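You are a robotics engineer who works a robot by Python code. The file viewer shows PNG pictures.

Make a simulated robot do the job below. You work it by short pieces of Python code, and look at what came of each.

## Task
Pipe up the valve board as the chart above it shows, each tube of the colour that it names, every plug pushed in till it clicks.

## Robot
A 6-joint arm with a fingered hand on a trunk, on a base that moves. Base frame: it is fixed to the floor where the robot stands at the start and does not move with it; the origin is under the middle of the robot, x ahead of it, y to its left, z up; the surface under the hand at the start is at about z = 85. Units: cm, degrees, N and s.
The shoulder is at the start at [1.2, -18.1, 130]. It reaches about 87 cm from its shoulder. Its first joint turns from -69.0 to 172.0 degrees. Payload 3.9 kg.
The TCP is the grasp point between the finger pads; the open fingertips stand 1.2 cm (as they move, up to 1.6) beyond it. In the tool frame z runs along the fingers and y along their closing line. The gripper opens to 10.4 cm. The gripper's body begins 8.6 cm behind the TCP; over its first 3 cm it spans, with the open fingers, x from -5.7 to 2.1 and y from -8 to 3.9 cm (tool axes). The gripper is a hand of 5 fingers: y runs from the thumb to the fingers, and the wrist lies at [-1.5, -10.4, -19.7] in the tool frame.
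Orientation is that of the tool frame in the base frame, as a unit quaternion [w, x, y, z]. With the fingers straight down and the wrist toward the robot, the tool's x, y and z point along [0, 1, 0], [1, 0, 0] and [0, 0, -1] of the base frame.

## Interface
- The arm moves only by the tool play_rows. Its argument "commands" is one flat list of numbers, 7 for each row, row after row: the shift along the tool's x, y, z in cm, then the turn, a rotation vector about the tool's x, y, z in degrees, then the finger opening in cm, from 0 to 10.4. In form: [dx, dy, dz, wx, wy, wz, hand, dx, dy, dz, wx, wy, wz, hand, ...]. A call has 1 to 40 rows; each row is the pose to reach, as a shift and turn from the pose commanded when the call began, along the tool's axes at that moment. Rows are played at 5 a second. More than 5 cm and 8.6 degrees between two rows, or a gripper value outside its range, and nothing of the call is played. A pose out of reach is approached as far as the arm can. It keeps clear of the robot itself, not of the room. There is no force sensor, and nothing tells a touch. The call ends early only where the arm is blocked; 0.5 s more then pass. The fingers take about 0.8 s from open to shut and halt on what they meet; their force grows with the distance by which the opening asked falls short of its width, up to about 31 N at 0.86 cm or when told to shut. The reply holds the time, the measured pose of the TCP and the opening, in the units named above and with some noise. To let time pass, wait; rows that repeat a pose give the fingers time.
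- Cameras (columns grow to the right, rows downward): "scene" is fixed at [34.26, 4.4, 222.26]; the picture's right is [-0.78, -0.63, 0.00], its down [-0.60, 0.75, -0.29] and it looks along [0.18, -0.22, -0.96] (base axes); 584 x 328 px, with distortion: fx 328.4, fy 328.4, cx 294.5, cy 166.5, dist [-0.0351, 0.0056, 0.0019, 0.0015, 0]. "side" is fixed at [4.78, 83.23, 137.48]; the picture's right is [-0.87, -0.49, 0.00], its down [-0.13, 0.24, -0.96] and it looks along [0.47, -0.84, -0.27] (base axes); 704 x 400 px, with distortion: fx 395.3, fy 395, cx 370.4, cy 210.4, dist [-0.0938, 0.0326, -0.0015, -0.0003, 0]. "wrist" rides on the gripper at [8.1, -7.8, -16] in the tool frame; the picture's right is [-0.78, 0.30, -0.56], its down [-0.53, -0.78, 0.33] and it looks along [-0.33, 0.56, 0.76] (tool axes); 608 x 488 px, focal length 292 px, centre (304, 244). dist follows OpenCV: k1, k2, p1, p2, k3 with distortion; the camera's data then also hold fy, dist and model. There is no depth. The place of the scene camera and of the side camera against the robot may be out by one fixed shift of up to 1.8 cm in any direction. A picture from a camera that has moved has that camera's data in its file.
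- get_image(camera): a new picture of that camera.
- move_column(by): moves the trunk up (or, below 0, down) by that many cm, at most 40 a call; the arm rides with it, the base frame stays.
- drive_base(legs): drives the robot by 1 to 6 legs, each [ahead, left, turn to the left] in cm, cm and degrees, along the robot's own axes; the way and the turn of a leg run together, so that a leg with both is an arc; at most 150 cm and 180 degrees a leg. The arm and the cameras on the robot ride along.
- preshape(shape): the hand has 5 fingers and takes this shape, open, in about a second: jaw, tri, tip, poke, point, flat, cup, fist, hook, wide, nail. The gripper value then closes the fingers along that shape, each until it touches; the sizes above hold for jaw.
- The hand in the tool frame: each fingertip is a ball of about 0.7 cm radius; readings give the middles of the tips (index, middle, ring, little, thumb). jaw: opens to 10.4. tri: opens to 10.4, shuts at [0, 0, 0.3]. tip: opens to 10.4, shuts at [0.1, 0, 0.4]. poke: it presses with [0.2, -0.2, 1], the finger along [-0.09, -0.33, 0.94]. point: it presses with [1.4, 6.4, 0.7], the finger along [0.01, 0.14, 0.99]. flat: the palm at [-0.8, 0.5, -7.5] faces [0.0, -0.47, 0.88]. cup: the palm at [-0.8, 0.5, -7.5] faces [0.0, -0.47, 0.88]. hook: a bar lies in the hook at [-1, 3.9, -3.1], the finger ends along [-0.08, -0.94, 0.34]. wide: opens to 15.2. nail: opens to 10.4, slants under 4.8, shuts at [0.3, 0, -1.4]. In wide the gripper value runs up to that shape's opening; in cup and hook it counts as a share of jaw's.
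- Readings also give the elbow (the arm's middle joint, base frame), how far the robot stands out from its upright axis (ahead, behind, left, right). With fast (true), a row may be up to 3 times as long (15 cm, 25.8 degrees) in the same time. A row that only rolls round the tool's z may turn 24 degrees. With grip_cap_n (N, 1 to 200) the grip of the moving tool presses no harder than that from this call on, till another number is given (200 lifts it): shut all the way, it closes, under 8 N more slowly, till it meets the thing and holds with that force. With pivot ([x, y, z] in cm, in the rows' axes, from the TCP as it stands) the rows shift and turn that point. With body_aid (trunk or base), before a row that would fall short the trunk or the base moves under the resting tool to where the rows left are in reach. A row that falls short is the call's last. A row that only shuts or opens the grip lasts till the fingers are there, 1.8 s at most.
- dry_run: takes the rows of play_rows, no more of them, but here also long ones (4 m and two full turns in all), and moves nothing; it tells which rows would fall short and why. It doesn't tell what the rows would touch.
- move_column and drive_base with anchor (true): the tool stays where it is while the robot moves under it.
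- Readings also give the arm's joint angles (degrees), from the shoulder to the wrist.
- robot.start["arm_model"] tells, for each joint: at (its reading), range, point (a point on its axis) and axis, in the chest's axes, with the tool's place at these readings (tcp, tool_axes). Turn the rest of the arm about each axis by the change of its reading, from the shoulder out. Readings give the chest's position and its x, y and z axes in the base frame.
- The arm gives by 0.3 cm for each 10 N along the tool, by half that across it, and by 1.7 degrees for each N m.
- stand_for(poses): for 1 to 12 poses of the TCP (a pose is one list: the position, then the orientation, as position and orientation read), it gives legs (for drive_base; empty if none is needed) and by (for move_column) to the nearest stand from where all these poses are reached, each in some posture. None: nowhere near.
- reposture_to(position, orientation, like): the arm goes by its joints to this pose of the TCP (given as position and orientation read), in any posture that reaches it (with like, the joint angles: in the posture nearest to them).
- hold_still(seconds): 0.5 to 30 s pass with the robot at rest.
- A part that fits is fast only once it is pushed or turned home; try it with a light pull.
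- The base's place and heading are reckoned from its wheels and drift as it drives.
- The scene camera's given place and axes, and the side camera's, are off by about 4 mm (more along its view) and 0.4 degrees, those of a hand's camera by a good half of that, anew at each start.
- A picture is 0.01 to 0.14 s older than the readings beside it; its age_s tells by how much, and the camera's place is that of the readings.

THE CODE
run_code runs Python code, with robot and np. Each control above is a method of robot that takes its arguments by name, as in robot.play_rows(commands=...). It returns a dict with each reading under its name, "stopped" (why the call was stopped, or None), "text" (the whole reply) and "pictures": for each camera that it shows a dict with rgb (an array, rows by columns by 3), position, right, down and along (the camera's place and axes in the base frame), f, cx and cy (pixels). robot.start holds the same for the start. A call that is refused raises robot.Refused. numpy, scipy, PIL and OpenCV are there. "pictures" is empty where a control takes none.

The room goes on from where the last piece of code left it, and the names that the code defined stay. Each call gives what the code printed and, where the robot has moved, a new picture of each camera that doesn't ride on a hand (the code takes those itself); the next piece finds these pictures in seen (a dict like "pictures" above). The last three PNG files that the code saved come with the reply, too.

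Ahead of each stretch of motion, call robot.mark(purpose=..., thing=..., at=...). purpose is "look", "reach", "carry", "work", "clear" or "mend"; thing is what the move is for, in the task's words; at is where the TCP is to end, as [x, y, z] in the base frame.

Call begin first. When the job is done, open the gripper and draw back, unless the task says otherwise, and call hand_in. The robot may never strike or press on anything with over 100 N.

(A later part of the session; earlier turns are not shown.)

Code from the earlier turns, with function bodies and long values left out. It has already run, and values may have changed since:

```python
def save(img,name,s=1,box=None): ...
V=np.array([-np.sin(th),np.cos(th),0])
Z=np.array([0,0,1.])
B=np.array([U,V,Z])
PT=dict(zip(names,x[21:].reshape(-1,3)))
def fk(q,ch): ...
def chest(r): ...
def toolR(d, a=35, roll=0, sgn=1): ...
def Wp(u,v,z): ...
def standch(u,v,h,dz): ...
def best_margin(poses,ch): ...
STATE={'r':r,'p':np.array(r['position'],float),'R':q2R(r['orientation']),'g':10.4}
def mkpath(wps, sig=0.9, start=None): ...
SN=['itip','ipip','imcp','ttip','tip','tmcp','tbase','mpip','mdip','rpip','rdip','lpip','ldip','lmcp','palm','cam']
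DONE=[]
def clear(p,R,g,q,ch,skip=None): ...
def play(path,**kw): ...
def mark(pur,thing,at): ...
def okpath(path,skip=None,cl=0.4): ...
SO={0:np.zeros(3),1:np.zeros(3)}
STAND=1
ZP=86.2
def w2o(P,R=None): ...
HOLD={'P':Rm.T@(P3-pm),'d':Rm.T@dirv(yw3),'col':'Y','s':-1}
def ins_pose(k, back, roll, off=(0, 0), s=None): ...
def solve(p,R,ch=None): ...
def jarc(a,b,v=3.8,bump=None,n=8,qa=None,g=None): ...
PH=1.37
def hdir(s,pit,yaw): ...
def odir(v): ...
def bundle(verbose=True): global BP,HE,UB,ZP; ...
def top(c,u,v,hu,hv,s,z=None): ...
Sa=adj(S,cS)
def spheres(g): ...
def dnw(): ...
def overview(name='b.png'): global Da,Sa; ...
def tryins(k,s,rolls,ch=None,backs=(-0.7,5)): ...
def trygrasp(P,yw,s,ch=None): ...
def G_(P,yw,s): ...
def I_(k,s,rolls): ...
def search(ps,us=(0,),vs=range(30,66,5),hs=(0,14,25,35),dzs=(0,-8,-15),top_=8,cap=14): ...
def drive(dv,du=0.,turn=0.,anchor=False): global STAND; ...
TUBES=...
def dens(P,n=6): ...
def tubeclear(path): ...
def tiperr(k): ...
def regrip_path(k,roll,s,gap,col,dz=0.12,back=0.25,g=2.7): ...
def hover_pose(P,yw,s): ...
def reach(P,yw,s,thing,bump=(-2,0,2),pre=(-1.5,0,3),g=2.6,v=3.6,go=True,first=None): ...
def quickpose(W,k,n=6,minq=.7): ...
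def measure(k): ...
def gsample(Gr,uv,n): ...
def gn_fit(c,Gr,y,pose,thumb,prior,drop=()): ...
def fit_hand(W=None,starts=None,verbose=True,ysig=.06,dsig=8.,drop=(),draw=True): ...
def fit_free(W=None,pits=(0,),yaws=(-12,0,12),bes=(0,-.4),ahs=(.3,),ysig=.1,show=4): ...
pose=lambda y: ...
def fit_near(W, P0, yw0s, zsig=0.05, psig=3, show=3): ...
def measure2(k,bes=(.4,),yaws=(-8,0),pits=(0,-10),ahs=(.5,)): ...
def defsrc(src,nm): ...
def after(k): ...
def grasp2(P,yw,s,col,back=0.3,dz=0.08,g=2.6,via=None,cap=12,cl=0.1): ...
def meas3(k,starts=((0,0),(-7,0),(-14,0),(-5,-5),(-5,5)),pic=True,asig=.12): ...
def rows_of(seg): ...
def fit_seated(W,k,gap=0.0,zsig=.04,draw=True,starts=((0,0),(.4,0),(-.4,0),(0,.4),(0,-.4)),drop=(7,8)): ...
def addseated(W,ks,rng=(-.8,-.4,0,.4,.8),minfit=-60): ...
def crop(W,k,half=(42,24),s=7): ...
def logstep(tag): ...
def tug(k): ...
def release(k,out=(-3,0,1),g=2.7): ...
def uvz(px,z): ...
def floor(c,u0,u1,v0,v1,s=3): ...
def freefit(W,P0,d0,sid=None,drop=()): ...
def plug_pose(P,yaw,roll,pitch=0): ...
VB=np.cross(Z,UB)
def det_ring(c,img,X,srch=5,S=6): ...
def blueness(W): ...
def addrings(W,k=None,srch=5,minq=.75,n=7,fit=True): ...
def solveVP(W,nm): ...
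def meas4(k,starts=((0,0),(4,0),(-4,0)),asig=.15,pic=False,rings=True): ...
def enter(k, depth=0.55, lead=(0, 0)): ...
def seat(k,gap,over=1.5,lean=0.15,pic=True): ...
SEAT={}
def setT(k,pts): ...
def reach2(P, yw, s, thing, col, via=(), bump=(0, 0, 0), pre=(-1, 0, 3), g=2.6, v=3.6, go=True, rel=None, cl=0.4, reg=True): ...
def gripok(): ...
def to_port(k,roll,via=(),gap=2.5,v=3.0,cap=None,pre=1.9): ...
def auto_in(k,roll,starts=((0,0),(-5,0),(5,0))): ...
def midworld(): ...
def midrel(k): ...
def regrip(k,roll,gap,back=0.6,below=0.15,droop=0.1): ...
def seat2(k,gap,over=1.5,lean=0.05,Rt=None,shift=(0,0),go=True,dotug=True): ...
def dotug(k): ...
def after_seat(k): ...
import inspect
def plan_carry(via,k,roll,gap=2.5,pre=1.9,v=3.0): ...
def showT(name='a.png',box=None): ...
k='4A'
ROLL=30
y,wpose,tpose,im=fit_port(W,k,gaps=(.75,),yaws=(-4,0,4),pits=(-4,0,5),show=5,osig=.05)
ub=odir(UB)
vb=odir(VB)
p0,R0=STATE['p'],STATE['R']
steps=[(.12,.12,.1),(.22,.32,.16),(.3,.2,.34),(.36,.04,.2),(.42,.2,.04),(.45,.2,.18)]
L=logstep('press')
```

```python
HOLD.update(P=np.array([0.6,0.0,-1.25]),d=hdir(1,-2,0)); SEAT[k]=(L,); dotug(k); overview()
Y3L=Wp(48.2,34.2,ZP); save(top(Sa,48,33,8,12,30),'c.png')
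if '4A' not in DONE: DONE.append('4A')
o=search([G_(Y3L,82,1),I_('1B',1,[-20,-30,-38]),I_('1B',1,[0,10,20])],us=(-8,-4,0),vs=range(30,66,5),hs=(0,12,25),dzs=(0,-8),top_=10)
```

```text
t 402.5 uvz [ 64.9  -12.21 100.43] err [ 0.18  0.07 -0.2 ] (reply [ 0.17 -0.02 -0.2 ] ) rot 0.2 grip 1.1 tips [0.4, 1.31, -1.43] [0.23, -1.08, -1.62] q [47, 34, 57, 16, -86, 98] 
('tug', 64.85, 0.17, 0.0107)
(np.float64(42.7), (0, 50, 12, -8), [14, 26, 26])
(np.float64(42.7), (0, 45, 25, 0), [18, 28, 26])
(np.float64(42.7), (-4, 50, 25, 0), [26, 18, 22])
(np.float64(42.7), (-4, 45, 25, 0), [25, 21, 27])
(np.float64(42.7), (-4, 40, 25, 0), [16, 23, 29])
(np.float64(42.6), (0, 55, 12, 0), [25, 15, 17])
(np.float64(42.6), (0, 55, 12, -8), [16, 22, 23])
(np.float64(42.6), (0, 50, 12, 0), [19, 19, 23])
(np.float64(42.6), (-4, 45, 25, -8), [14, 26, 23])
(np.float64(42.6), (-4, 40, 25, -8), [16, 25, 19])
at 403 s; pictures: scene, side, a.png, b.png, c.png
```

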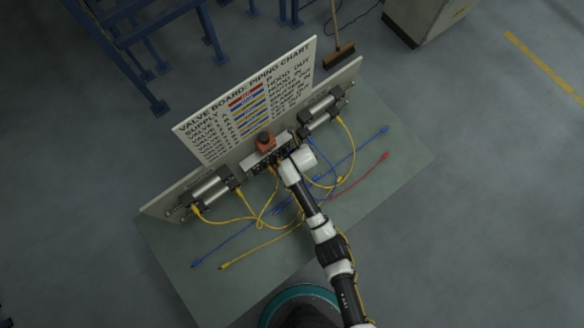

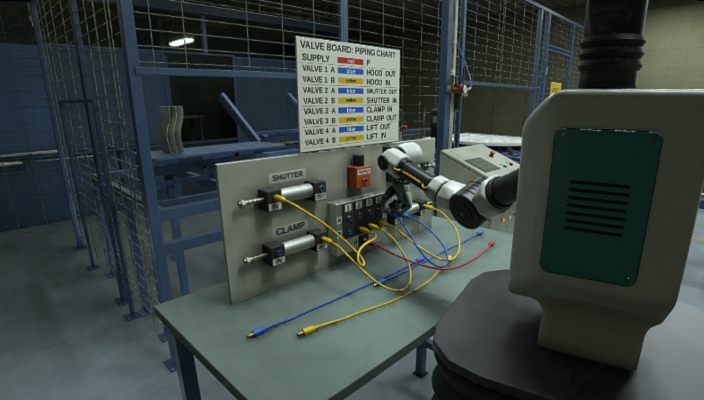

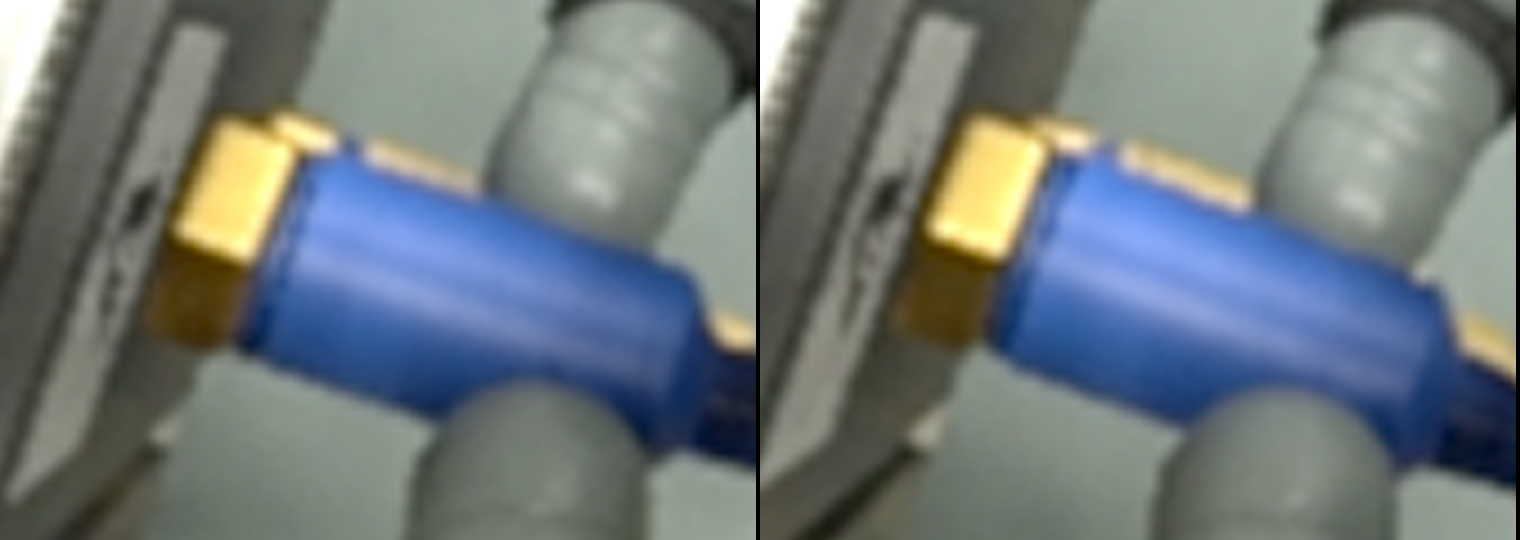

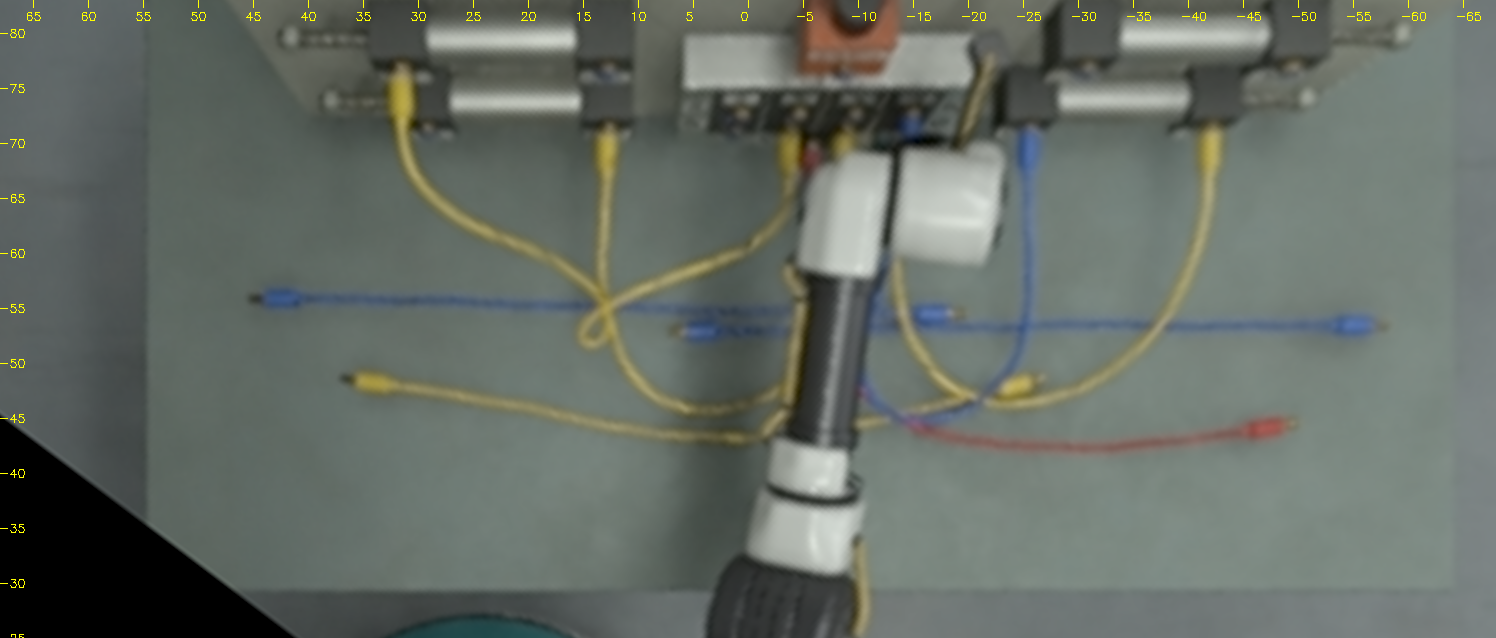

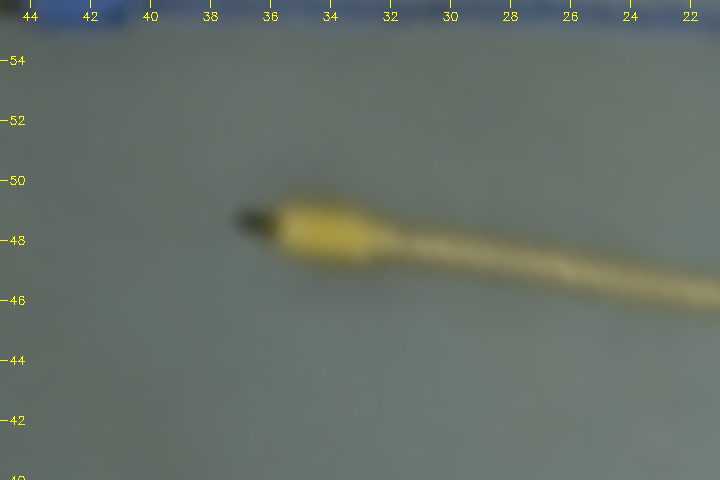

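```python
Y3L=Wp(48.25,34.3,ZP)
setT('B3',[[64.5,-22.1,97.5],[58,-22.3,96],[52,-22.5,93],[47,-20.5,89.5],[44,-15,87.5],[46,-9.5,90],[51,-8.5,95],[57,-10,99.5],[64.5,-11.5,101.4]])
for st in [(-2,50,12,0),(-4,45,25,0)]:
    ch=standch(*st); print(st); trygrasp(Y3L,83,1,ch); tryins('1B',1,[-40,-33,-25,-15,0,10,15,20],ch)
ch=standch(-2,35,12,0)
for kk in ('3A','2A','1A'):
    tryins(kk,1,[-15,-8,0,8,15],standch(-2,PT[kk]@V+42,12,0)); tryins(kk,-1,[-40,-30,-20,-10],standch(-2,PT[kk]@V+14,12,0))
```

```text
(-2, 50, 12, 0)
  grasp [48.25 34.3  85.86] 83 1 21 26 (0.7, 'lpip', 'table') [-5, 20, 108, 25, -56, 34]
  1B 1 -40 [5, 21] (0.4, 'itip', '2B') [23, 25, 55, -61, -65, 118]
  1B 1 -33 [9, 23] (0.3, 'itip', '2B') [23, 26, 60, -51, -66, 113]
  1B 1 -25 [12, 26] (-0.2, 'cam', 'sh') [23, 28, 64, -40, -68, 109]
  1B 1 -15 [15, 28] (-0.8, 'cam', 'SHO') [23, 30, 68, -27, -71, 106]
  1B 1 0 [17, 31] (-0.6, 'mpip', '2B') [24, 35, 72, -7, -76, 104]
  1B 1 10 [17, 31] (-0.8, 'mpip', '2B') [25, 39, 73, 6, -78, 104]
  1B 1 15 [16, 31] (-0.8, 'mpip', '2B') [25, 41, 72, 13, -78, 104]
  1B 1 20 [15, 31] (-0.8, 'mpip', '2B') [25, 43, 72, 20, -79, 104]
(-4, 45, 25, 0)
  grasp [48.25 34.3  85.86] 83 1 30 24 (0.7, 'lpip', 'table') [-14, 28, 111, 17, -49, 55]
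  1B 1 -40 [14, 26] (0.4, 'itip', '2B') [11, 35, 65, -48, -78, 120]
  1B 1 -33 [17, 29] (0.3, 'itip', '2B') [10, 37, 70, -39, -79, 119]
  1B 1 -25 [20, 32] (-0.2, 'cam', 'sh') [9, 39, 74, -29, -81, 118]
  1B 1 -15 [23, 32] (-0.8, 'cam', 'SHO') [7, 44, 79, -15, -82, 119]
  1B 1 0 [26, 31] (-0.6, 'mpip', '2B') [3, 53, 85, 8, -82, 125]
  1B 1 10 [27, 24] (-0.8, 'mpip', '2B') [-2, 61, 87, 24, -77, 130]
  1B 1 15 [27, 20] (-0.8, 'mpip', '2B') [-5, 65, 87, 33, -74, 132]
  1B 1 20 [27, 15] (-0.8, 'mpip', '2B') [-8, 69, 87, 41, -69, 134]
  3A 1 -15 [23, 33] (0.1, 'itip', '4A') [25, 25, 78, -31, -82, 100]
  3A 1 -8 [24, 30] (-0.2, 'mpip', '4A') [26, 28, 80, -22, -85, 101]
  3A 1 0 [25, 27] (-0.6, 'mpip', '4A') [26, 31, 82, -11, -88, 102]
  3A 1 8 [26, 25] (-0.8, 'mpip', '4A') [26, 34, 83, -1, -90, 104]
  3A 1 15 [26, 24] (-0.8, 'mpip', '4A') [27, 37, 84, 9, -91, 106]
  3A -1 -40 [25, 23] (0.5, 'ttip', '4A') [30, 1, 98, 0, -91, -108]
  3A -1 -30 [29, 25] (0.4, 'ttip', '4A') [28, 7, 102, 13, -90, -101]
  3A -1 -20 [33, 29] (0.1, 'tip', '4A') [26, 13, 104, 26, -86, -94]
  3A -1 -10 [38, 35] (-0.5, 'tip', '4A') [23, 19, 105, 39, -79, -88]
  2A 1 -15 [23, 33] (0.3, 'cam', 'sh') [25, 25, 78, -31, -82, 100]
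  2A 1 -8 [24, 30] (1.1, 'itip', '3A') [26, 28, 80, -22, -85, 101]
  2A 1 0 [25, 27] (1.1, 'itip', '3A') [26, 31, 82, -12, -88, 102]
  2A 1 8 [25, 25] (1.1, 'itip', '3A') [27, 34, 83, -1, -90, 104]
  2A 1 15 [25, 24] (0.0, 'cam', 'sup') [27, 37, 84, 9, -91, 106]
  2A -1 -40 [25, 23] (0.6, 'rpip', '1A') [30, 1, 98, 0, -91, -108]
  2A -1 -30 [30, 25] (0.7, 'lpip', 'valve') [28, 7, 101, 13, -90, -101]
  2A -1 -20 [33, 29] (0.7, 'lpip', 'valve') [26, 13, 104, 26, -86, -94]
  2A -1 -10 [38, 35] (0.7, 'lpip', 'valve') [24, 19, 104, 39, -79, -88]
  1A 1 -15 [23, 33] (-0.0, 'cam', 'sh') [25, 25, 78, -31, -82, 100]
  1A 1 -8 [24, 30] (0.8, 'cam', 'sh') [26, 28, 80, -22, -85, 101]
  1A 1 0 [25, 27] (1.0, 'itip', '2A') [26, 31, 82, -12, -87, 102]
  1A 1 8 [25, 25] (1.0, 'itip', '2A') [27, 34, 83, -1, -90, 104]
  1A 1 15 [25, 24] (1.1, 'itip', '2A') [27, 37, 83, 9, -90, 106]
  1A -1 -40 [25, 23] (0.7, 'lpip', 'valve') [30, 1, 98, 0, -91, -108]
  1A -1 -30 [30, 25] (0.7, 'lpip', 'valve') [28, 7, 101, 13, -90, -101]
  1A -1 -20 [33, 29] (0.7, 'lpip', 'valve') [26, 13, 103, 26, -86, -94]
  1A -1 -10 [38, 35] (0.7, 'lpip', 'valve') [24, 19, 104, 39, -79, -88]
at 403 s; pictures: none, as the robot has not moved
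```

```python
src=inspect.getsource(clear).replace("C=np.vstack([C,[k[0] for k in e]])@B.T","C=o2wP(np.vstack([C,[k[0] for k in e]]))@B.T")
defsrc('''
def o2wP(C):
    p0,R=o2w(np.zeros(3),np.eye(3)); return p0+np.asarray(C)@R.T
''','o2wP'); defsrc(src,'clear2')
src=inspect.getsource(tubeclear).replace("rad=np.r_[s[:,3],3.6","C=o2wP(C); rad=np.r_[s[:,3],3.6"); defsrc(src,'tubeclear2')
src=inspect.getsource(ride).replace("rad=np.r_[s[:,3],5]","C=o2wP(C); rad=np.r_[s[:,3],5]"); defsrc(src,'ride2')
ch=standch(-4,45,25,0); tryins('1B',1,[-45,-40,-33,-25,-15,0,10,15,20,30],ch)
for kk in ('3A','2A','1A'):
    tryins(kk,1,[-15,-8,0,8,15],standch(-2,PT[kk]@V+42,12,0)); tryins(kk,-1,[-40,-30,-20,-10],standch(-2,PT[kk]@V+14,12,0))
```

```text
  1B 1 -45 [11, 24] (-0.1, 'tbase', 'CLO') [11, 34, 61, -55, -77, 122]
  1B 1 -40 [14, 26] (0.3, 'tbase', 'CLO') [11, 35, 65, -48, -78, 120]
  1B 1 -33 [17, 29] (0.3, 'cam', 'sh') [10, 37, 70, -39, -79, 119]
  1B 1 -25 [20, 32] (-0.8, 'cam', 'sh') [9, 39, 74, -29, -81, 118]
  1B 1 -15 [23, 32] (-0.8, 'cam', 'sh') [7, 44, 79, -15, -82, 119]
  1B 1 0 [26, 31] (-0.8, 'cam', 'sh') [3, 53, 85, 8, -82, 125]
  1B 1 10 [27, 24] (-0.4, 'mpip', '2B') [-2, 61, 87, 24, -77, 130]
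  1B 1 15 [27, 20] (-0.4, 'mpip', '2B') [-5, 65, 87, 33, -74, 132]
  1B 1 20 [27, 15] (-0.7, 'ipip', '2B') [-8, 69, 87, 41, -69, 134]
  1B 1 30 [25, 6] (-0.9, 'ipip', '2B') [-15, 78, 85, 59, -57, 135]
  3A 1 -15 [23, 33] (0.3, 'tip', '2A') [25, 25, 78, -31, -82, 100]
  3A 1 -8 [24, 30] (0.2, 'mpip', '4A') [26, 28, 80, -22, -85, 101]
  3A 1 0 [25, 27] (-0.2, 'mpip', '4A') [26, 31, 82, -11, -88, 102]
  3A 1 8 [26, 25] (-1.0, 'cam', 'sup') [26, 34, 83, -1, -90, 104]
  3A 1 15 [26, 24] (-1.0, 'cam', 'sup') [27, 37, 84, 9, -91, 106]
  3A -1 -40 [25, 23] (-0.2, 'rpip', '2A') [30, 1, 98, 0, -91, -108]
  3A -1 -30 [29, 25] (-0.0, 'lpip', 'valve') [28, 7, 102, 13, -90, -101]
  3A -1 -20 [33, 29] (-0.0, 'lpip', 'valve') [26, 13, 104, 26, -86, -94]
  3A -1 -10 [38, 35] (-0.5, 'tip', '4A') [23, 19, 105, 39, -79, -88]
  2A 1 -15 [23, 33] (-0.5, 'cam', 'sh') [25, 25, 78, -31, -82, 100]
  2A 1 -8 [24, 30] (0.3, 'tip', '1A') [26, 28, 80, -22, -85, 101]
  2A 1 0 [25, 27] (0.3, 'tip', '1A') [26, 31, 82, -12, -88, 102]
  2A 1 8 [25, 25] (0.4, 'tip', '1A') [27, 34, 83, -1, -90, 104]
  2A 1 15 [25, 24] (0.6, 'tip', '1A') [27, 37, 84, 9, -91, 106]
  2A -1 -40 [25, 23] (-0.2, 'rpip', '1A') [30, 1, 98, 0, -91, -108]
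  2A -1 -30 [30, 25] (0.0, 'lpip', 'valve') [28, 7, 101, 13, -90, -101]
  2A -1 -20 [33, 29] (0.0, 'lpip', 'valve') [26, 13, 104, 26, -86, -94]
  2A -1 -10 [38, 35] (0.0, 'lpip', 'valve') [24, 19, 104, 39, -79, -88]
  1A 1 -15 [23, 33] (-0.5, 'cam', 'sh') [25, 25, 78, -31, -82, 100]
  1A 1 -8 [24, 30] (0.5, 'cam', 'sh') [26, 28, 80, -22, -85, 101]
  1A 1 0 [25, 27] (0.7, 'itip', 'valve') [26, 31, 82, -12, -87, 102]
  1A 1 8 [25, 25] (0.7, 'itip', 'valve') [27, 34, 83, -1, -90, 104]
  1A 1 15 [25, 24] (0.7, 'itip', 'valve') [27, 37, 83, 9, -90, 106]
  1A -1 -40 [25, 23] (0.1, 'ldip', 'valve') [30, 1, 98, 0, -91, -108]
  1A -1 -30 [30, 25] (0.1, 'ldip', 'valve') [28, 7, 101, 13, -90, -101]
  1A -1 -20 [33, 29] (0.1, 'lpip', 'valve') [26, 13, 103, 26, -86, -94]
  1A -1 -10 [38, 35] (0.0, 'lpip', 'valve') [24, 19, 104, 39, -79, -88]
at 403 s; pictures: none, as the robot has not moved
```

```python
box=((180,150,300,260),(260,180,400,290)); showT(box=box,s=7,keys=['Y1'])
```

```text
at 403 s; pictures: a.png
```

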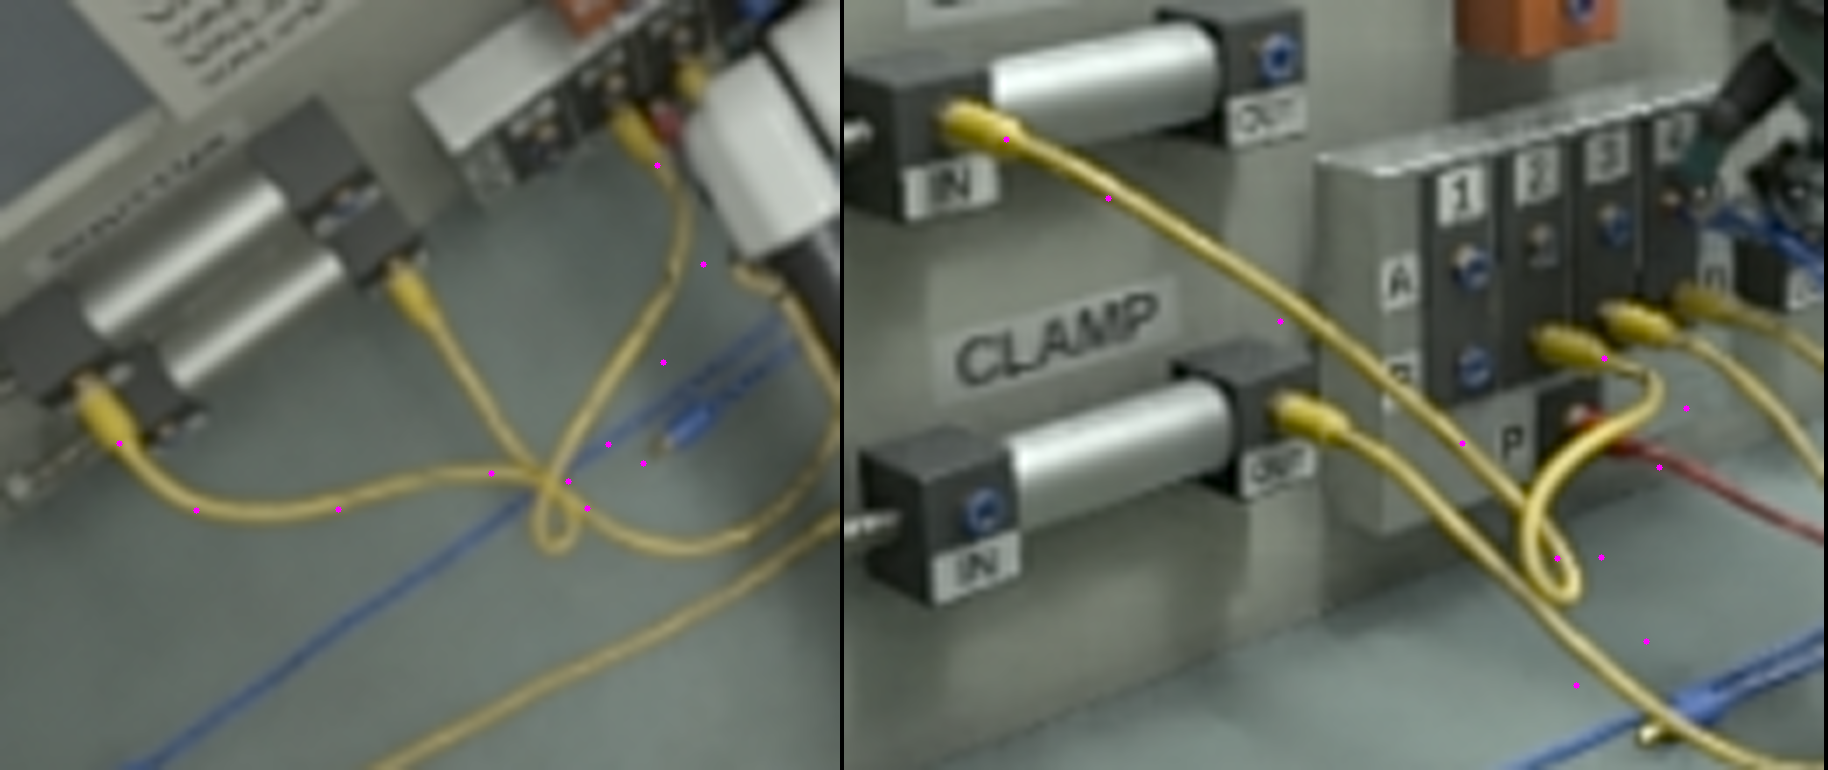

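```python
T1=tri_curve([(120,440),(165,488),(230,512),(320,505),(410,483),(490,472),(550,482),(570,515),(556,547),(540,515),(560,460),(600,390),(650,320),(680,265),(685,210),(657,165)],
 [(1008,137),(1100,182),(1200,240),(1300,315),(1400,393),(1480,462),(1540,525),(1572,570),(1568,598),(1543,575),(1528,525),(1545,480),(1590,443),(1640,410),(1655,385),(1635,368),(1603,355)],box,7)
print((T1@B.T).round(1).tolist()); TUBES['Y1']=T1
def hand_at(k,s,roll,at,gap,ahead=0.45,g=1.2,ch=None):
    R=toolR(UB,at,roll,s); p=PT[k]-(gap+PH+ahead)*UB-R@np.array([.28,-.08,-1.45]); p,R=w2o(p,R); q,m=solve(p,R,ch); ch=ch or chest(STATE['r'])
    sp=spheres(g); C=p+sp[:,:3]@R.T; pp,RR,pts,axs=fk(q,ch); P6=pts[4]+p-pp; C=o2wP(np.vstack([C,P6+8*axs[5],P6+4*axs[5],P6,P6-7*axs[4]])); rad=np.r_[sp[:,3],3.6,4.4,4.5,4.6]; nm=SN+['w8','w7','w7b','w6']; res={}
    for kk,T in TUBES.items():
        d=np.linalg.norm(C[:,None]-dens(T)[None],axis=2).min(1)-rad-.35; j=d.argmin()
        if d[j]<1.5: res[kk]=(round(float(d[j]),1),nm[j])
    print(k,s,'roll',roll,'at',at,'gap',gap,'m',int(m),clear(p,R,g,q,ch,k),res)
ch=standch(-3,47,20,0)
for roll,at in [(-38,28),(-38,22),(14,28),(14,22),(14,16),(10,20),(18,20)]:
    for gap in (0,2.5): hand_at('1B',1,roll,at,gap,ch=ch)
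hand_at('1B',-1,-28,47,0,ch=standch(-2,16,12,0))
```

```text
res [0.2 0.4 0.4 0.4 0.3 0.4 0.3 0.3 0.3 0.2 0.2 0.2 0.3 0.8 0.2 0.4]
[[64.6, 27.9, 112.5], [61.5, 27.5, 112.0], [59.1, 25.8, 110.5], [57.5, 22.5, 107.3], [56.4, 18.5, 103.5], [55.1, 15.0, 100.0], [53.3, 12.8, 96.8], [51.4, 13.0, 95.5], [50.5, 14.6, 95.3], [52.2, 14.3, 96.8], [53.7, 11.7, 98.0], [55.5, 7.8, 97.8], [57.0, 3.3, 97.5], [58.5, 0.2, 97.5], [61.0, -2.0, 96.8], [64.0, -2.3, 97.0]]
1B 1 roll -38 at 28 gap 0 m 16 (1.2, 'tbase', 'CLO') {'Y1': (-3.4, 'w7'), 'Y2': (0.7, 'w8')}
1B 1 roll -38 at 28 gap 2.5 m 21 (1.9, 'itip', '2B') {'Y1': (-3.3, 'w7')}
1B 1 roll -38 at 22 gap 0 m 13 (0.7, 'tbase', 'CLO') {'Y1': (-3.4, 'w7b'), 'Y2': (1.0, 'w8')}
1B 1 roll -38 at 22 gap 2.5 m 19 (1.9, 'itip', '2B') {'Y1': (-4.1, 'w7')}
1B 1 roll 14 at 28 gap 0 m 27 (-0.4, 'mpip', '2B') {'Y1': (-0.8, 'lpip')}
1B 1 roll 14 at 28 gap 2.5 m 32 (1.1, 'ipip', '2B') {'Y1': (-0.9, 'ldip')}
1B 1 roll 14 at 22 gap 0 m 23 (-0.5, 'mpip', '2B') {'Y1': (-0.6, 'lpip')}
1B 1 roll 14 at 22 gap 2.5 m 29 (0.9, 'ipip', '2B') {'Y1': (-0.6, 'rpip')}
1B 1 roll 14 at 16 gap 0 m 18 (-0.5, 'mpip', '2B') {'Y1': (-0.1, 'lpip')}
1B 1 roll 14 at 16 gap 2.5 m 26 (0.7, 'ipip', '2B') {'Y1': (-0.4, 'rpip')}
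1B 1 roll 10 at 20 gap 0 m 22 (-0.4, 'mpip', '2B') {'Y1': (-0.2, 'lpip')}
1B 1 roll 10 at 20 gap 2.5 m 28 (1.0, 'ipip', '2B') {'Y1': (-0.5, 'rpip')}
1B 1 roll 18 at 20 gap 0 m 21 (-0.5, 'mpip', '2B') {'Y1': (-0.7, 'lpip')}
1B 1 roll 18 at 20 gap 2.5 m 28 (0.7, 'ipip', '2B') {'Y1': (-0.6, 'rpip')}
1B -1 roll -28 at 47 gap 0 m 30 (0.8, 'tip', '2B') {}
at 403 s; pictures: none, as the robot has not moved
```

```python
defsrc('''
def wpose(P,yaw,roll,pitch,s):
    d=dirv(yaw)*np.cos(np.radians(pitch))+Z*np.sin(np.radians(pitch)); R=toolR(d,AT[s],roll,s); return (P-R@G0,R)
def margins(poses,ch):
    m,Q=best_margin(poses,ch); return np.round(m).astype(int).tolist(),np.round(Q).astype(int).tolist()
''','wpose')
for st in [(-3,47,20,0),(-4,45,25,0),(-2,50,12,0),(-6,43,25,0)]:
  ch=standch(*st); print(st)
  for nm_,P in [('a',(46,36,100)),('b',(43,33,116)),('c',(40,22,134)),('d',(37,2,146)),('e',(36,-22,147)),('f',(36,-12,137)),('g',(39,-2,122)),('h',(49,2,107))]:
    pit={'a':25,'b':45,'c':60,'d':65,'e':65,'f':58,'g':42,'h':15}[nm_]
    ps=[wpose(Wp(*P),yw,0,pit,1) for yw in (80,60,40,20,0,-20)]; print('  ',nm_,P,margins(ps,ch)[0])
```

```text
(-3, 47, 20, 0)
   a (46, 36, 100) [16, 13, -1, -9, -9, -9]
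   b (43, 33, 116) [-9, -9, -9, -9, -9, -9]
   c (40, 22, 134) [-9, -9, -9, -9, -9, 7]
   d (37, 2, 146) [-9, -9, -9, -9, -9, -9]
   e (36, -22, 147) [-9, -9, -9, -9, -9, -9]
   f (36, -12, 137) [-9, -9, -9, -9, -9, -9]
   g (39, -2, 122) [-9, -9, -9, -9, -9, -9]
   h (49, 2, 107) [-9, -9, -9, -9, -9, -9]
(-4, 45, 25, 0)
   a (46, 36, 100) [17, 13, 2, -9, -9, -9]
   b (43, 33, 116) [-9, -9, -9, -9, -9, -9]
   c (40, 22, 134) [-9, -9, -9, -9, -9, 8]
   d (37, 2, 146) [-9, -9, -9, -9, -9, -9]
   e (36, -22, 147) [-9, -9, -9, -9, -9, -9]
   f (36, -12, 137) [-9, -9, -9, -9, -9, -9]
   g (39, -2, 122) [-9, -9, -9, -9, -9, -9]
   h (49, 2, 107) [-9, -9, -9, -9, -9, -9]
(-2, 50, 12, 0)
   a (46, 36, 100) [17, 14, -5, -9, -9, -9]
   b (43, 33, 116) [-9, -9, -9, -9, -9, -9]
   c (40, 22, 134) [-9, -9, -9, -9, -9, 9]
   d (37, 2, 146) [-9, -9, -9, -9, -9, -9]
   e (36, -22, 147) [-9, -9, -9, -9, -9, -9]
   f (36, -12, 137) [-9, -9, -9, -9, -9, -9]
   g (39, -2, 122) [-9, -9, -9, -9, -9, -9]
   h (49, 2, 107) [-9, -9, -9, -9, -9, 13]
(-6, 43, 25, 0)
   a (46, 36, 100) [18, 16, -1, -9, -9, -6]
   b (43, 33, 116) [-9, -9, -9, -9, -9, -9]
   c (40, 22, 134) [-9, -9, -9, -9, -9, 13]
   d (37, 2, 146) [-9, -9, -9, -9, -9, -9]
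   e (36, -22, 147) [-9, -9, -9, -9, -9, -9]
   f (36, -12, 137) [-9, -9, -9, -9, -9, -9]
   g (39, -2, 122) [-9, -9, -9, -9, -9, -9]
   h (49, 2, 107) [-9, -9, -9, -9, -9, -9]
at 403 s; pictures: none, as the robot has not moved
```

```python
print([ (j['range'],j['at']) for j in robot.start['arm_model']['joints']] if isinstance(robot.start['arm_model'],dict) and 'joints' in robot.start['arm_model'] else robot.start['arm_model'])
ch=standch(-3,47,20,0)
def scan(P,s,ch,pits=(0,20,40,60,80),yaws=range(-180,180,30),rolls=(-90,-60,-30,0,30,60,90)):
    keys=[(p,y,r) for p in pits for y in yaws for r in rolls]; m,Q=best_margin([wpose(Wp(*P),y,r,p,s) for p,y,r in keys],ch)
    for p in pits:
        o=sorted([(int(m[i]),kk[1],kk[2]) for i,kk in enumerate(keys) if kk[0]==p and m[i]>8],reverse=True); print('   pitch',p,o[:9])
for P in [(44,34,112),(42,25,130),(38,0,146),(36,-22,146),(39,-2,122)]:
    print(P); scan(P,1,ch)
```

```text
{'at': [29.82, 78.81, 0.0, 120.15, 76.35, -88.95, 29.42], 'range': [[-66.0, 170.0], [-23.0, 147.0], [0.0, 0.0], [2.0, 144.0], [-164.0, 164.0], [-115.0, 115.0], [-172.0, 172.0]], 'point': [[3.96, -10.64, 0.15], [3.96, -17.61, 0.18], [4.92, -27.36, -1.46], [9.75, -50.09, -3.78], [18.1, -47.83, 1.51], [34.97, -43.0, 13.97], [38.32, -43.03, 9.61]], 'axis': [[0.0, -1.0, 0.004], [-0.8675, -0.0019, -0.4975], [0.0, 0.0, 0.0], [-0.488, -0.1907, 0.8517], [0.7017, 0.4947, 0.5128], [0.3893, -0.869, 0.3056], [0.6095, -0.0057, -0.7927]], 'slides': [False, False, False, False, False, False, False], 'tcp': [45.6, -41.64, -5.66], 'tool_axes': [[0.0002, 1.0, -0.0071], [1.0, -0.0001, 0.0097], [0.0097, -0.0071, -0.9999]]}
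(44, 34, 112)
   pitch 0 [(27, 60, -90), (21, 150, 0), (17, 60, 60), (15, 90, 30), (15, -180, -30), (15, -180, -60), (14, 120, -90)]
   pitch 20 [(22, 150, 0), (21, 60, 90), (19, 120, -90), (17, 60, -90), (13, 120, 30), (12, 60, -60), (10, -180, -60), (9, 150, -30), (8, -180, -30)]
   pitch 40 [(26, 120, -90), (24, 60, 90), (19, 90, 60), (18, 120, 30), (16, 150, 0), (14, 120, -60), (10, 60, -60), (9, 60, -30)]
   pitch 60 [(32, 120, -90), (25, 120, -60), (22, 90, 60), (20, 150, -90), (18, 120, 30), (18, 60, 90), (18, -30, 90), (17, 90, -60), (13, 150, 0)]
   pitch 80 [(36, 150, -90), (33, 120, -60), (31, 90, -30), (29, 60, 0), (27, 30, 30), (26, 0, 60), (26, -30, 90), (22, 120, -90), (21, 90, -60)]
(42, 25, 130)
   pitch 0 [(27, -30, -90), (17, 0, -90), (13, -30, -60), (12, 0, -60), (11, 0, -30), (9, -60, -90), (8, 30, -90)]
   pitch 20 [(23, 0, -90), (20, -30, -90), (17, 30, -90), (13, 0, -30), (13, 0, -60), (12, -30, -60), (11, 60, -90), (10, 150, 0), (10, -180, -90)]
   pitch 40 [(25, 0, -90), (23, 30, -90), (17, 0, -60), (16, 60, -90), (13, -30, 0), (12, -30, -30), (10, 30, -60), (9, 150, 0), (9, 120, 30)]
   pitch 60 [(25, 30, -90), (21, 60, -90), (21, 0, -60), (15, -30, -30), (14, -90, 60), (13, -60, 30), (12, 30, -60), (11, 0, -90), (10, -30, 0)]
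   pitch 80 [(18, 30, -90), (17, 0, -60), (16, 60, -90), (14, 30, -60), (14, -30, -30), (13, -90, 60), (12, 0, -30), (12, -60, 30), (11, -30, 0)]
(38, 0, 146)
   pitch 0 [(8, -60, -90)]
   pitch 20 []
   pitch 40 []
   pitch 60 []
   pitch 80 []
(36, -22, 146)
   pitch 0 []
   pitch 20 [(10, -60, -60)]
   pitch 40 [(8, -90, 0)]
   pitch 60 []
   pitch 80 []
(39, -2, 122)
   pitch 0 []
   pitch 20 []
   pitch 40 []
   pitch 60 []
   pitch 80 []
at 403 s; pictures: none, as the robot has not moved
```

```python
o=search([I_('HOI',1,[r]) for r in (-35,-20,-5,10,25,40)],us=(-12,-6,0),vs=range(-30,25,6),hs=(0,12,25),dzs=(0,5),top_=8,cap=20)
for st in [(-6,0,12,5),(-2,0,12,0),(-8,-12,25,5)]:
    ch=standch(*st); print(st)
    for roll in (-35,-20,-5,10,25):
        for at,gap in ((28,2.5),(20,0)): hand_at('HOI',1,roll,at,gap,ch=ch)
```

```text
(np.float64(118.6), (0, 12, 12, 5), [23, 26, 26, 23, 23, 17])
(np.float64(113.7), (0, 6, 12, 5), [26, 28, 20, 16, 16, 21])
(np.float64(111.4), (0, 12, 12, 0), [26, 27, 20, 17, 16, 17])
(np.float64(109.8), (0, 6, 0, 5), [17, 20, 21, 21, 17, 15])
(np.float64(102.5), (-6, 0, 25, 5), [22, 21, 16, 16, 22, 9])
(np.float64(101.8), (0, 0, 0, 5), [18, 21, 23, 19, 13, 11])
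(np.float64(98.3), (0, 6, 0, 0), [20, 22, 22, 17, 11, 9])
(np.float64(97.5), (-6, 0, 12, 5), [12, 16, 18, 19, 17, 15])
(-6, 0, 12, 5)
HOI 1 roll -35 at 28 gap 2.5 m 23 (4.1, 'itip', 'ho') {}
HOI 1 roll -35 at 20 gap 0 m 12 (1.6, 'itip', 'ho') {}
HOI 1 roll -20 at 28 gap 2.5 m 27 (4.1, 'itip', 'ho') {}
HOI 1 roll -20 at 20 gap 0 m 16 (1.6, 'itip', 'ho') {}
HOI 1 roll -5 at 28 gap 2.5 m 27 (4.1, 'itip', 'ho') {}
HOI 1 roll -5 at 20 gap 0 m 18 (1.6, 'itip', 'ho') {}
HOI 1 roll 10 at 28 gap 2.5 m 22 (4.1, 'itip', 'ho') {}
HOI 1 roll 10 at 20 gap 0 m 18 (1.6, 'itip', 'ho') {}
HOI 1 roll 25 at 28 gap 2.5 m 18 (4.1, 'itip', 'ho') {}
HOI 1 roll 25 at 20 gap 0 m 17 (1.6, 'itip', 'ho') {}
(-2, 0, 12, 0)
HOI 1 roll -35 at 28 gap 2.5 m 32 (4.1, 'itip', 'ho') {}
HOI 1 roll -35 at 20 gap 0 m 25 (1.6, 'itip', 'ho') {}
HOI 1 roll -20 at 28 gap 2.5 m 24 (4.1, 'itip', 'ho') {}
HOI 1 roll -20 at 20 gap 0 m 23 (1.6, 'itip', 'ho') {}
HOI 1 roll -5 at 28 gap 2.5 m 16 (4.1, 'itip', 'ho') {}
HOI 1 roll -5 at 20 gap 0 m 17 (1.6, 'itip', 'ho') {}
HOI 1 roll 10 at 28 gap 2.5 m 10 (4.1, 'itip', 'ho') {}
HOI 1 roll 10 at 20 gap 0 m 11 (1.6, 'itip', 'ho') {}
HOI 1 roll 25 at 28 gap 2.5 m 7 (4.1, 'itip', 'ho') {}
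HOI 1 roll 25 at 20 gap 0 m 7 (1.6, 'itip', 'ho') {}
(-8, -12, 25, 5)
HOI 1 roll -35 at 28 gap 2.5 m 26 (4.1, 'itip', 'ho') {}
HOI 1 roll -35 at 20 gap 0 m 16 (1.6, 'itip', 'ho') {}
HOI 1 roll -20 at 28 gap 2.5 m 21 (4.1, 'itip', 'ho') {}
HOI 1 roll -20 at 20 gap 0 m 21 (1.6, 'itip', 'ho') {}
HOI 1 roll -5 at 28 gap 2.5 m 16 (4.1, 'itip', 'ho') {}
HOI 1 roll -5 at 20 gap 0 m 16 (1.6, 'itip', 'ho') {}
HOI 1 roll 10 at 28 gap 2.5 m 11 (4.1, 'itip', 'ho') {}
HOI 1 roll 10 at 20 gap 0 m 12 (1.6, 'itip', 'ho') {}
HOI 1 roll 25 at 28 gap 2.5 m 10 (4.1, 'itip', 'ho') {}
HOI 1 roll 25 at 20 gap 0 m 10 (1.6, 'itip', 'ho') {}
at 403 s; pictures: none, as the robot has not moved
```

```python
print(base_uv(),B@np.r_[SO[STAND][:2],0]); trygrasp(Y3L,83,1)
for st in [(-4,38,12,0),(-4,44,12,0),(-4,50,12,0),(-8,50,12,0),(-8,50,12,5),(0,50,12,0)]:
    ch=standch(*st); print(st); trygrasp(Y3L,83,1,ch)
ch=standch(-4,50,12,0)
for P in [(50,36,100),(52,36,110),(54,32,120),(54,22,124),(54,10,124)]:
    print(P); scan(P,1,ch,pits=(0,15,30,45),yaws=range(-20,101,20),rolls=(-60,-45,-30,-15,0,15))
```

```text
(np.float64(-4.275865758651924), np.float64(29.59959749749966), np.float64(11.9)) [0.74 1.55 0.  ]
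  grasp [48.25 34.3  85.86] 83 1 -10 -11 (0.7, 'lpip', 'table') [7, -18, 95, -6, -58, 25]
(-4, 38, 12, 0)
  grasp [48.25 34.3  85.86] 83 1 0 1 (0.7, 'lpip', 'table') [4, -4, 101, 6, -61, 27]
(-4, 44, 12, 0)
  grasp [48.25 34.3  85.86] 83 1 10 13 (0.7, 'lpip', 'table') [1, 7, 104, 16, -60, 30]
(-4, 50, 12, 0)
  grasp [48.25 34.3  85.86] 83 1 21 25 (0.7, 'lpip', 'table') [-1, 19, 104, 26, -56, 33]
(-8, 50, 12, 0)
  grasp [48.25 34.3  85.86] 83 1 24 28 (0.7, 'lpip', 'table') [6, 18, 96, 27, -57, 29]
(-8, 50, 12, 5)
  grasp [48.25 34.3  85.86] 83 1 22 25 (0.7, 'lpip', 'table') [7, 16, 87, 28, -49, 24]
(0, 50, 12, 0)
  grasp [48.25 34.3  85.86] 83 1 22 23 (0.7, 'lpip', 'table') [-9, 20, 111, 25, -55, 36]
(50, 36, 100)
   pitch 0 [(30, 100, 0), (26, 100, -15), (26, 100, -30), (25, 80, 0), (19, 80, 15), (18, 80, -15), (17, 100, 15), (17, 60, 15), (14, 100, -45)]
   pitch 15 [(34, 100, 0), (31, 80, 15), (30, 100, -15), (29, 100, 15), (25, 80, 0), (25, 60, 15), (23, 100, -30), (23, 80, -15), (16, 80, -30)]
   pitch 30 [(40, 100, 0), (38, 100, 15), (34, 80, 15), (31, 100, -15), (28, 80, 0), (27, 80, -15), (25, 60, 15), (20, 80, -60), (19, 60, 0)]
   pitch 45 [(44, 100, 0), (40, 80, 15), (38, 100, 15), (28, 100, -15), (28, 60, 15), (25, 80, 0), (20, 60, 0), (19, 80, -60), (14, 80, -15)]
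(52, 36, 110)
   pitch 0 [(23, 100, 0), (23, 100, -15), (21, 100, -45), (20, 100, -30), (18, 80, 0), (18, 80, -15), (17, 80, -30), (15, 80, -45), (14, 60, 0)]
   pitch 15 [(32, 100, 0), (25, 100, -15), (25, 80, 15), (23, 100, -30), (22, 80, 0), (20, 60, 15), (19, 100, 15), (18, 80, -15), (18, 80, -30)]
   pitch 30 [(36, 100, 0), (31, 100, 15), (30, 80, 15), (29, 100, -15), (23, 80, 0), (21, 80, -30), (20, 100, -30), (20, 80, -15), (20, 60, 15)]
   pitch 45 [(39, 100, 15), (38, 100, 0), (34, 80, 15), (27, 100, -15), (26, 80, 0), (23, 80, -15), (22, 60, 15), (20, 60, 0), (17, 40, 15)]
(54, 32, 120)
   pitch 0 [(26, 100, -15), (21, 100, -30), (21, 100, -45), (21, 80, -60), (20, 80, -15), (18, 60, -30), (18, 60, -45), (17, 40, -15), (16, 80, -45)]
   pitch 15 [(31, 100, 0), (28, 100, -15), (25, 80, 0), (23, 100, -30), (22, 40, -15), (19, 60, 0), (18, 80, -15), (18, 80, -45), (17, 80, 15)]
   pitch 30 [(33, 80, 15), (32, 100, 0), (25, 100, -15), (25, 80, 0), (22, 100, 15), (22, 80, -45), (22, 60, 15), (19, 80, -15), (19, 40, -15)]
   pitch 45 [(31, 100, 15), (30, 100, 0), (27, 80, 15), (23, 100, -15), (23, 80, 0), (22, 80, -15), (22, 80, -30), (22, 60, 15), (20, 60, -30)]
(54, 22, 124)
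   pitch 0 [(27, 20, -45), (26, 40, -60), (25, 20, -60), (25, 0, -60), (24, 20, -30), (24, 0, -45), (23, 60, -60), (22, 80, 0), (22, 40, -30)]
   pitch 15 [(30, 40, -60), (30, 20, -30), (27, 60, -60), (27, 0, -60), (26, 20, -45), (25, 20, -60), (24, 100, 0), (24, 0, -30), (24, 0, -45)]
   pitch 30 [(31, 60, -60), (30, 40, -60), (28, 20, -30), (28, 0, -60), (26, 40, -45), (26, 0, -15), (25, 20, -45), (25, 20, -60), (25, 0, -45)]
   pitch 45 [(30, 40, -45), (29, 40, -60), (29, 0, -60), (28, 60, -45), (27, 0, 0), (26, 20, -30), (26, 20, -60), (26, 0, -45), (25, 60, -60)]
(54, 10, 124)
   pitch 0 [(37, 20, -60), (37, 0, -60), (33, 20, -45), (28, 0, -45), (24, -20, -60), (21, 20, -30), (19, 100, 0), (18, -20, -45), (17, 0, -30)]
   pitch 15 [(40, 20, -60), (37, 0, -60), (34, 20, -45), (32, 0, -45), (29, 20, -30), (24, -20, -60), (23, 0, -30), (22, 40, -60), (22, 20, -15)]
   pitch 30 [(45, 20, -60), (36, 20, -45), (36, 0, -60), (35, 0, -45), (31, 40, -60), (30, 0, -30), (29, 20, -30), (22, 0, -15), (22, -20, -45)]
   pitch 45 [(39, 20, -45), (36, 0, -30), (36, 0, -45), (34, 20, -60), (33, 0, -15), (32, 20, -30), (32, 0, -60), (26, 0, 0), (26, -20, -15)]
at 403 s; pictures: none, as the robot has not moved
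```

```python
st=(-8.5,48.5,12); dl=drive_delta(*st); print(dl)
hv,Rg=hover_pose(Y3L,83,1); tgt=hv+B.T@np.array([-8,-1,3.]); pp,Rp=pre_pose(tgt,Rg,*dl); print(B@pp,solve(pp,Rp)); ride(pp,Rp,2.6,*dl)
r1,w0=release('4A',out=(-4,0,2.0))
for bump in [(-2,0,5),(-4,-2,6)]:
    w=list(w0)+jarc(w0[-1][:3],(pp,Rp,2.6),3.6,bump=B.T@np.array(bump,float))
    path=r1+mkpath(w,sig=0.85,start=r1[-1]); print(bump,okpath(path,'4A',-0.1)); tubeclear(path[5:]); print(np.array([B@p for p,R,g in path[::3]]).round(1).tolist())
```

```text
(np.float64(18.90040250250034), np.float64(-4.224134241348076), np.float64(0.09999999999999964))
[43.84 10.41 90.66] (array([-11.55,  34.24,   0.  , 119.92,  30.44, -57.75,  46.78]), np.float64(24.07795957407768))
ride {'Y1': 2.3, 'Y2': 2.2, 'R': 11.3, 'Y4': 15.9, 'B3': 11.2, 'box': 6.2}
rows 21 ikerr 0.01 margin 20 maxdq 8 clear (1.8, 'itip', 'valve', 0) q [-12, 34, 120, 30, -58, 47]
(-2, 0, 5) True
tubes {'Y1': (3.3, 'ipip', 11), 'Y2': (2.2, 'itip', 14), 'R': (8.1, 'lpip', 10), 'Y4': (6.1, 'itip', 0), 'B3': (2.6, 'itip', 0)}
[[65.0, -12.3, 100.6], [64.9, -12.6, 101.1], [61.6, -13.3, 104.2], [58.3, -9.0, 103.7], [54.6, -3.0, 101.1], [49.8, 3.4, 96.5], [44.6, 9.5, 91.4]]
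rows 21 ikerr 0.01 margin 20 maxdq 10 clear (1.8, 'itip', 'valve', 0) q [-12, 34, 120, 30, -58, 47]
(-4, -2, 6) True
tubes {'Y1': (3.7, 'ipip', 15), 'Y2': (2.2, 'itip', 14), 'R': (8.7, 'lpip', 11), 'Y4': (6.1, 'itip', 0), 'B3': (2.6, 'itip', 0)}
[[65.0, -12.3, 100.6], [64.9, -12.6, 101.1], [61.5, -13.4, 104.2], [57.0, -10.0, 104.3], [52.5, -4.7, 102.0], [48.1, 2.2, 97.1], [44.4, 9.4, 91.5]]
at 403 s; pictures: scene, side
```

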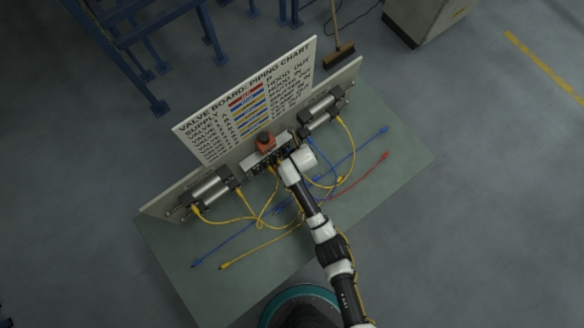

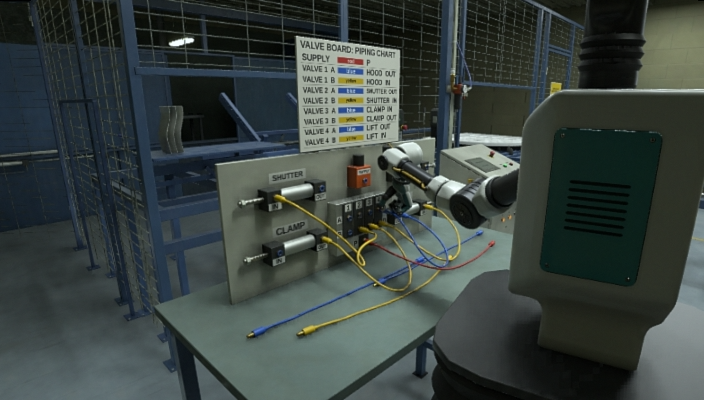

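```python
tgt=hv+B.T@np.array([-9,-1,3.8]); pp,Rp=pre_pose(tgt,Rg,*dl)
w=list(w0)+jarc(w0[-1][:3],(pp,Rp,2.6),3.6,bump=B.T@np.array([-3,-1,5.5])); path=r1+mkpath(w,sig=0.85,start=r1[-1])
if okpath(path,'4A',-0.1):
    mark('clear','blue plug in VALVE 4 A',pp)
    if play(path,grip_cap_n=10):
        mark('reach','yellow tube for HOOD IN',hv); drive(*drive_delta(*st))
        res=reach2(Y3L,83,1,'yellow tube for HOOD IN','Y',pre=(-1.5,0,1),g=2.5); print(res); overview()
```

```text
rows 21 ikerr 0.01 margin 20 maxdq 8 clear (1.8, 'itip', 'valve', 0) q [-14, 36, 123, 30, -57, 50]
t 408.0 uvz [42.7  10.37 91.48] err [-0.14 -0.04  0.02] (reply [-0.17 -0.02 -0.02] ) rot 0.2 grip 2.72 tips [0.27, 2.08, -1.43] [0.24, -2.16, -1.59] q [-14, 36, 123, 30, -58, 49] 
drove [-8.24 48.67  0.  ] -1.7 tcp [38.77 29.65 91.61] 
rows 7 ikerr 0.00 margin 22 maxdq 7 clear (3.9, 'lpip', 'table', 6) q [6, 24, 100, 31, -59, 33]
tubes {'Y1': (7.5, 'lmcp', 4), 'Y2': (9.7, 'lmcp', 5), 'R': (27.6, 'lmcp', 6), 'Y4': (33.7, 'lmcp', 6), 'B3': (30.1, 'lmcp', 3)}
t 412.2 uvz [47.68 30.31 87.64] err [ 0.03 -0.08 -0.02] (reply [ 0.02 -0.08 -0.03] ) rot 0.1 grip 2.5 tips [0.18, 1.98, -1.27] [0.24, -2.16, -1.59] q [5, 23, 101, 30, -60, 33] 
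W79 
plug [48.18 34.37 85.86] yaw 81.9 off 1.06 rms 0.15
(array([55.02, 21.79, 85.86]), np.float64(81.86955014066267))
at 412 s; pictures: scene, side, a.png, b.png
```

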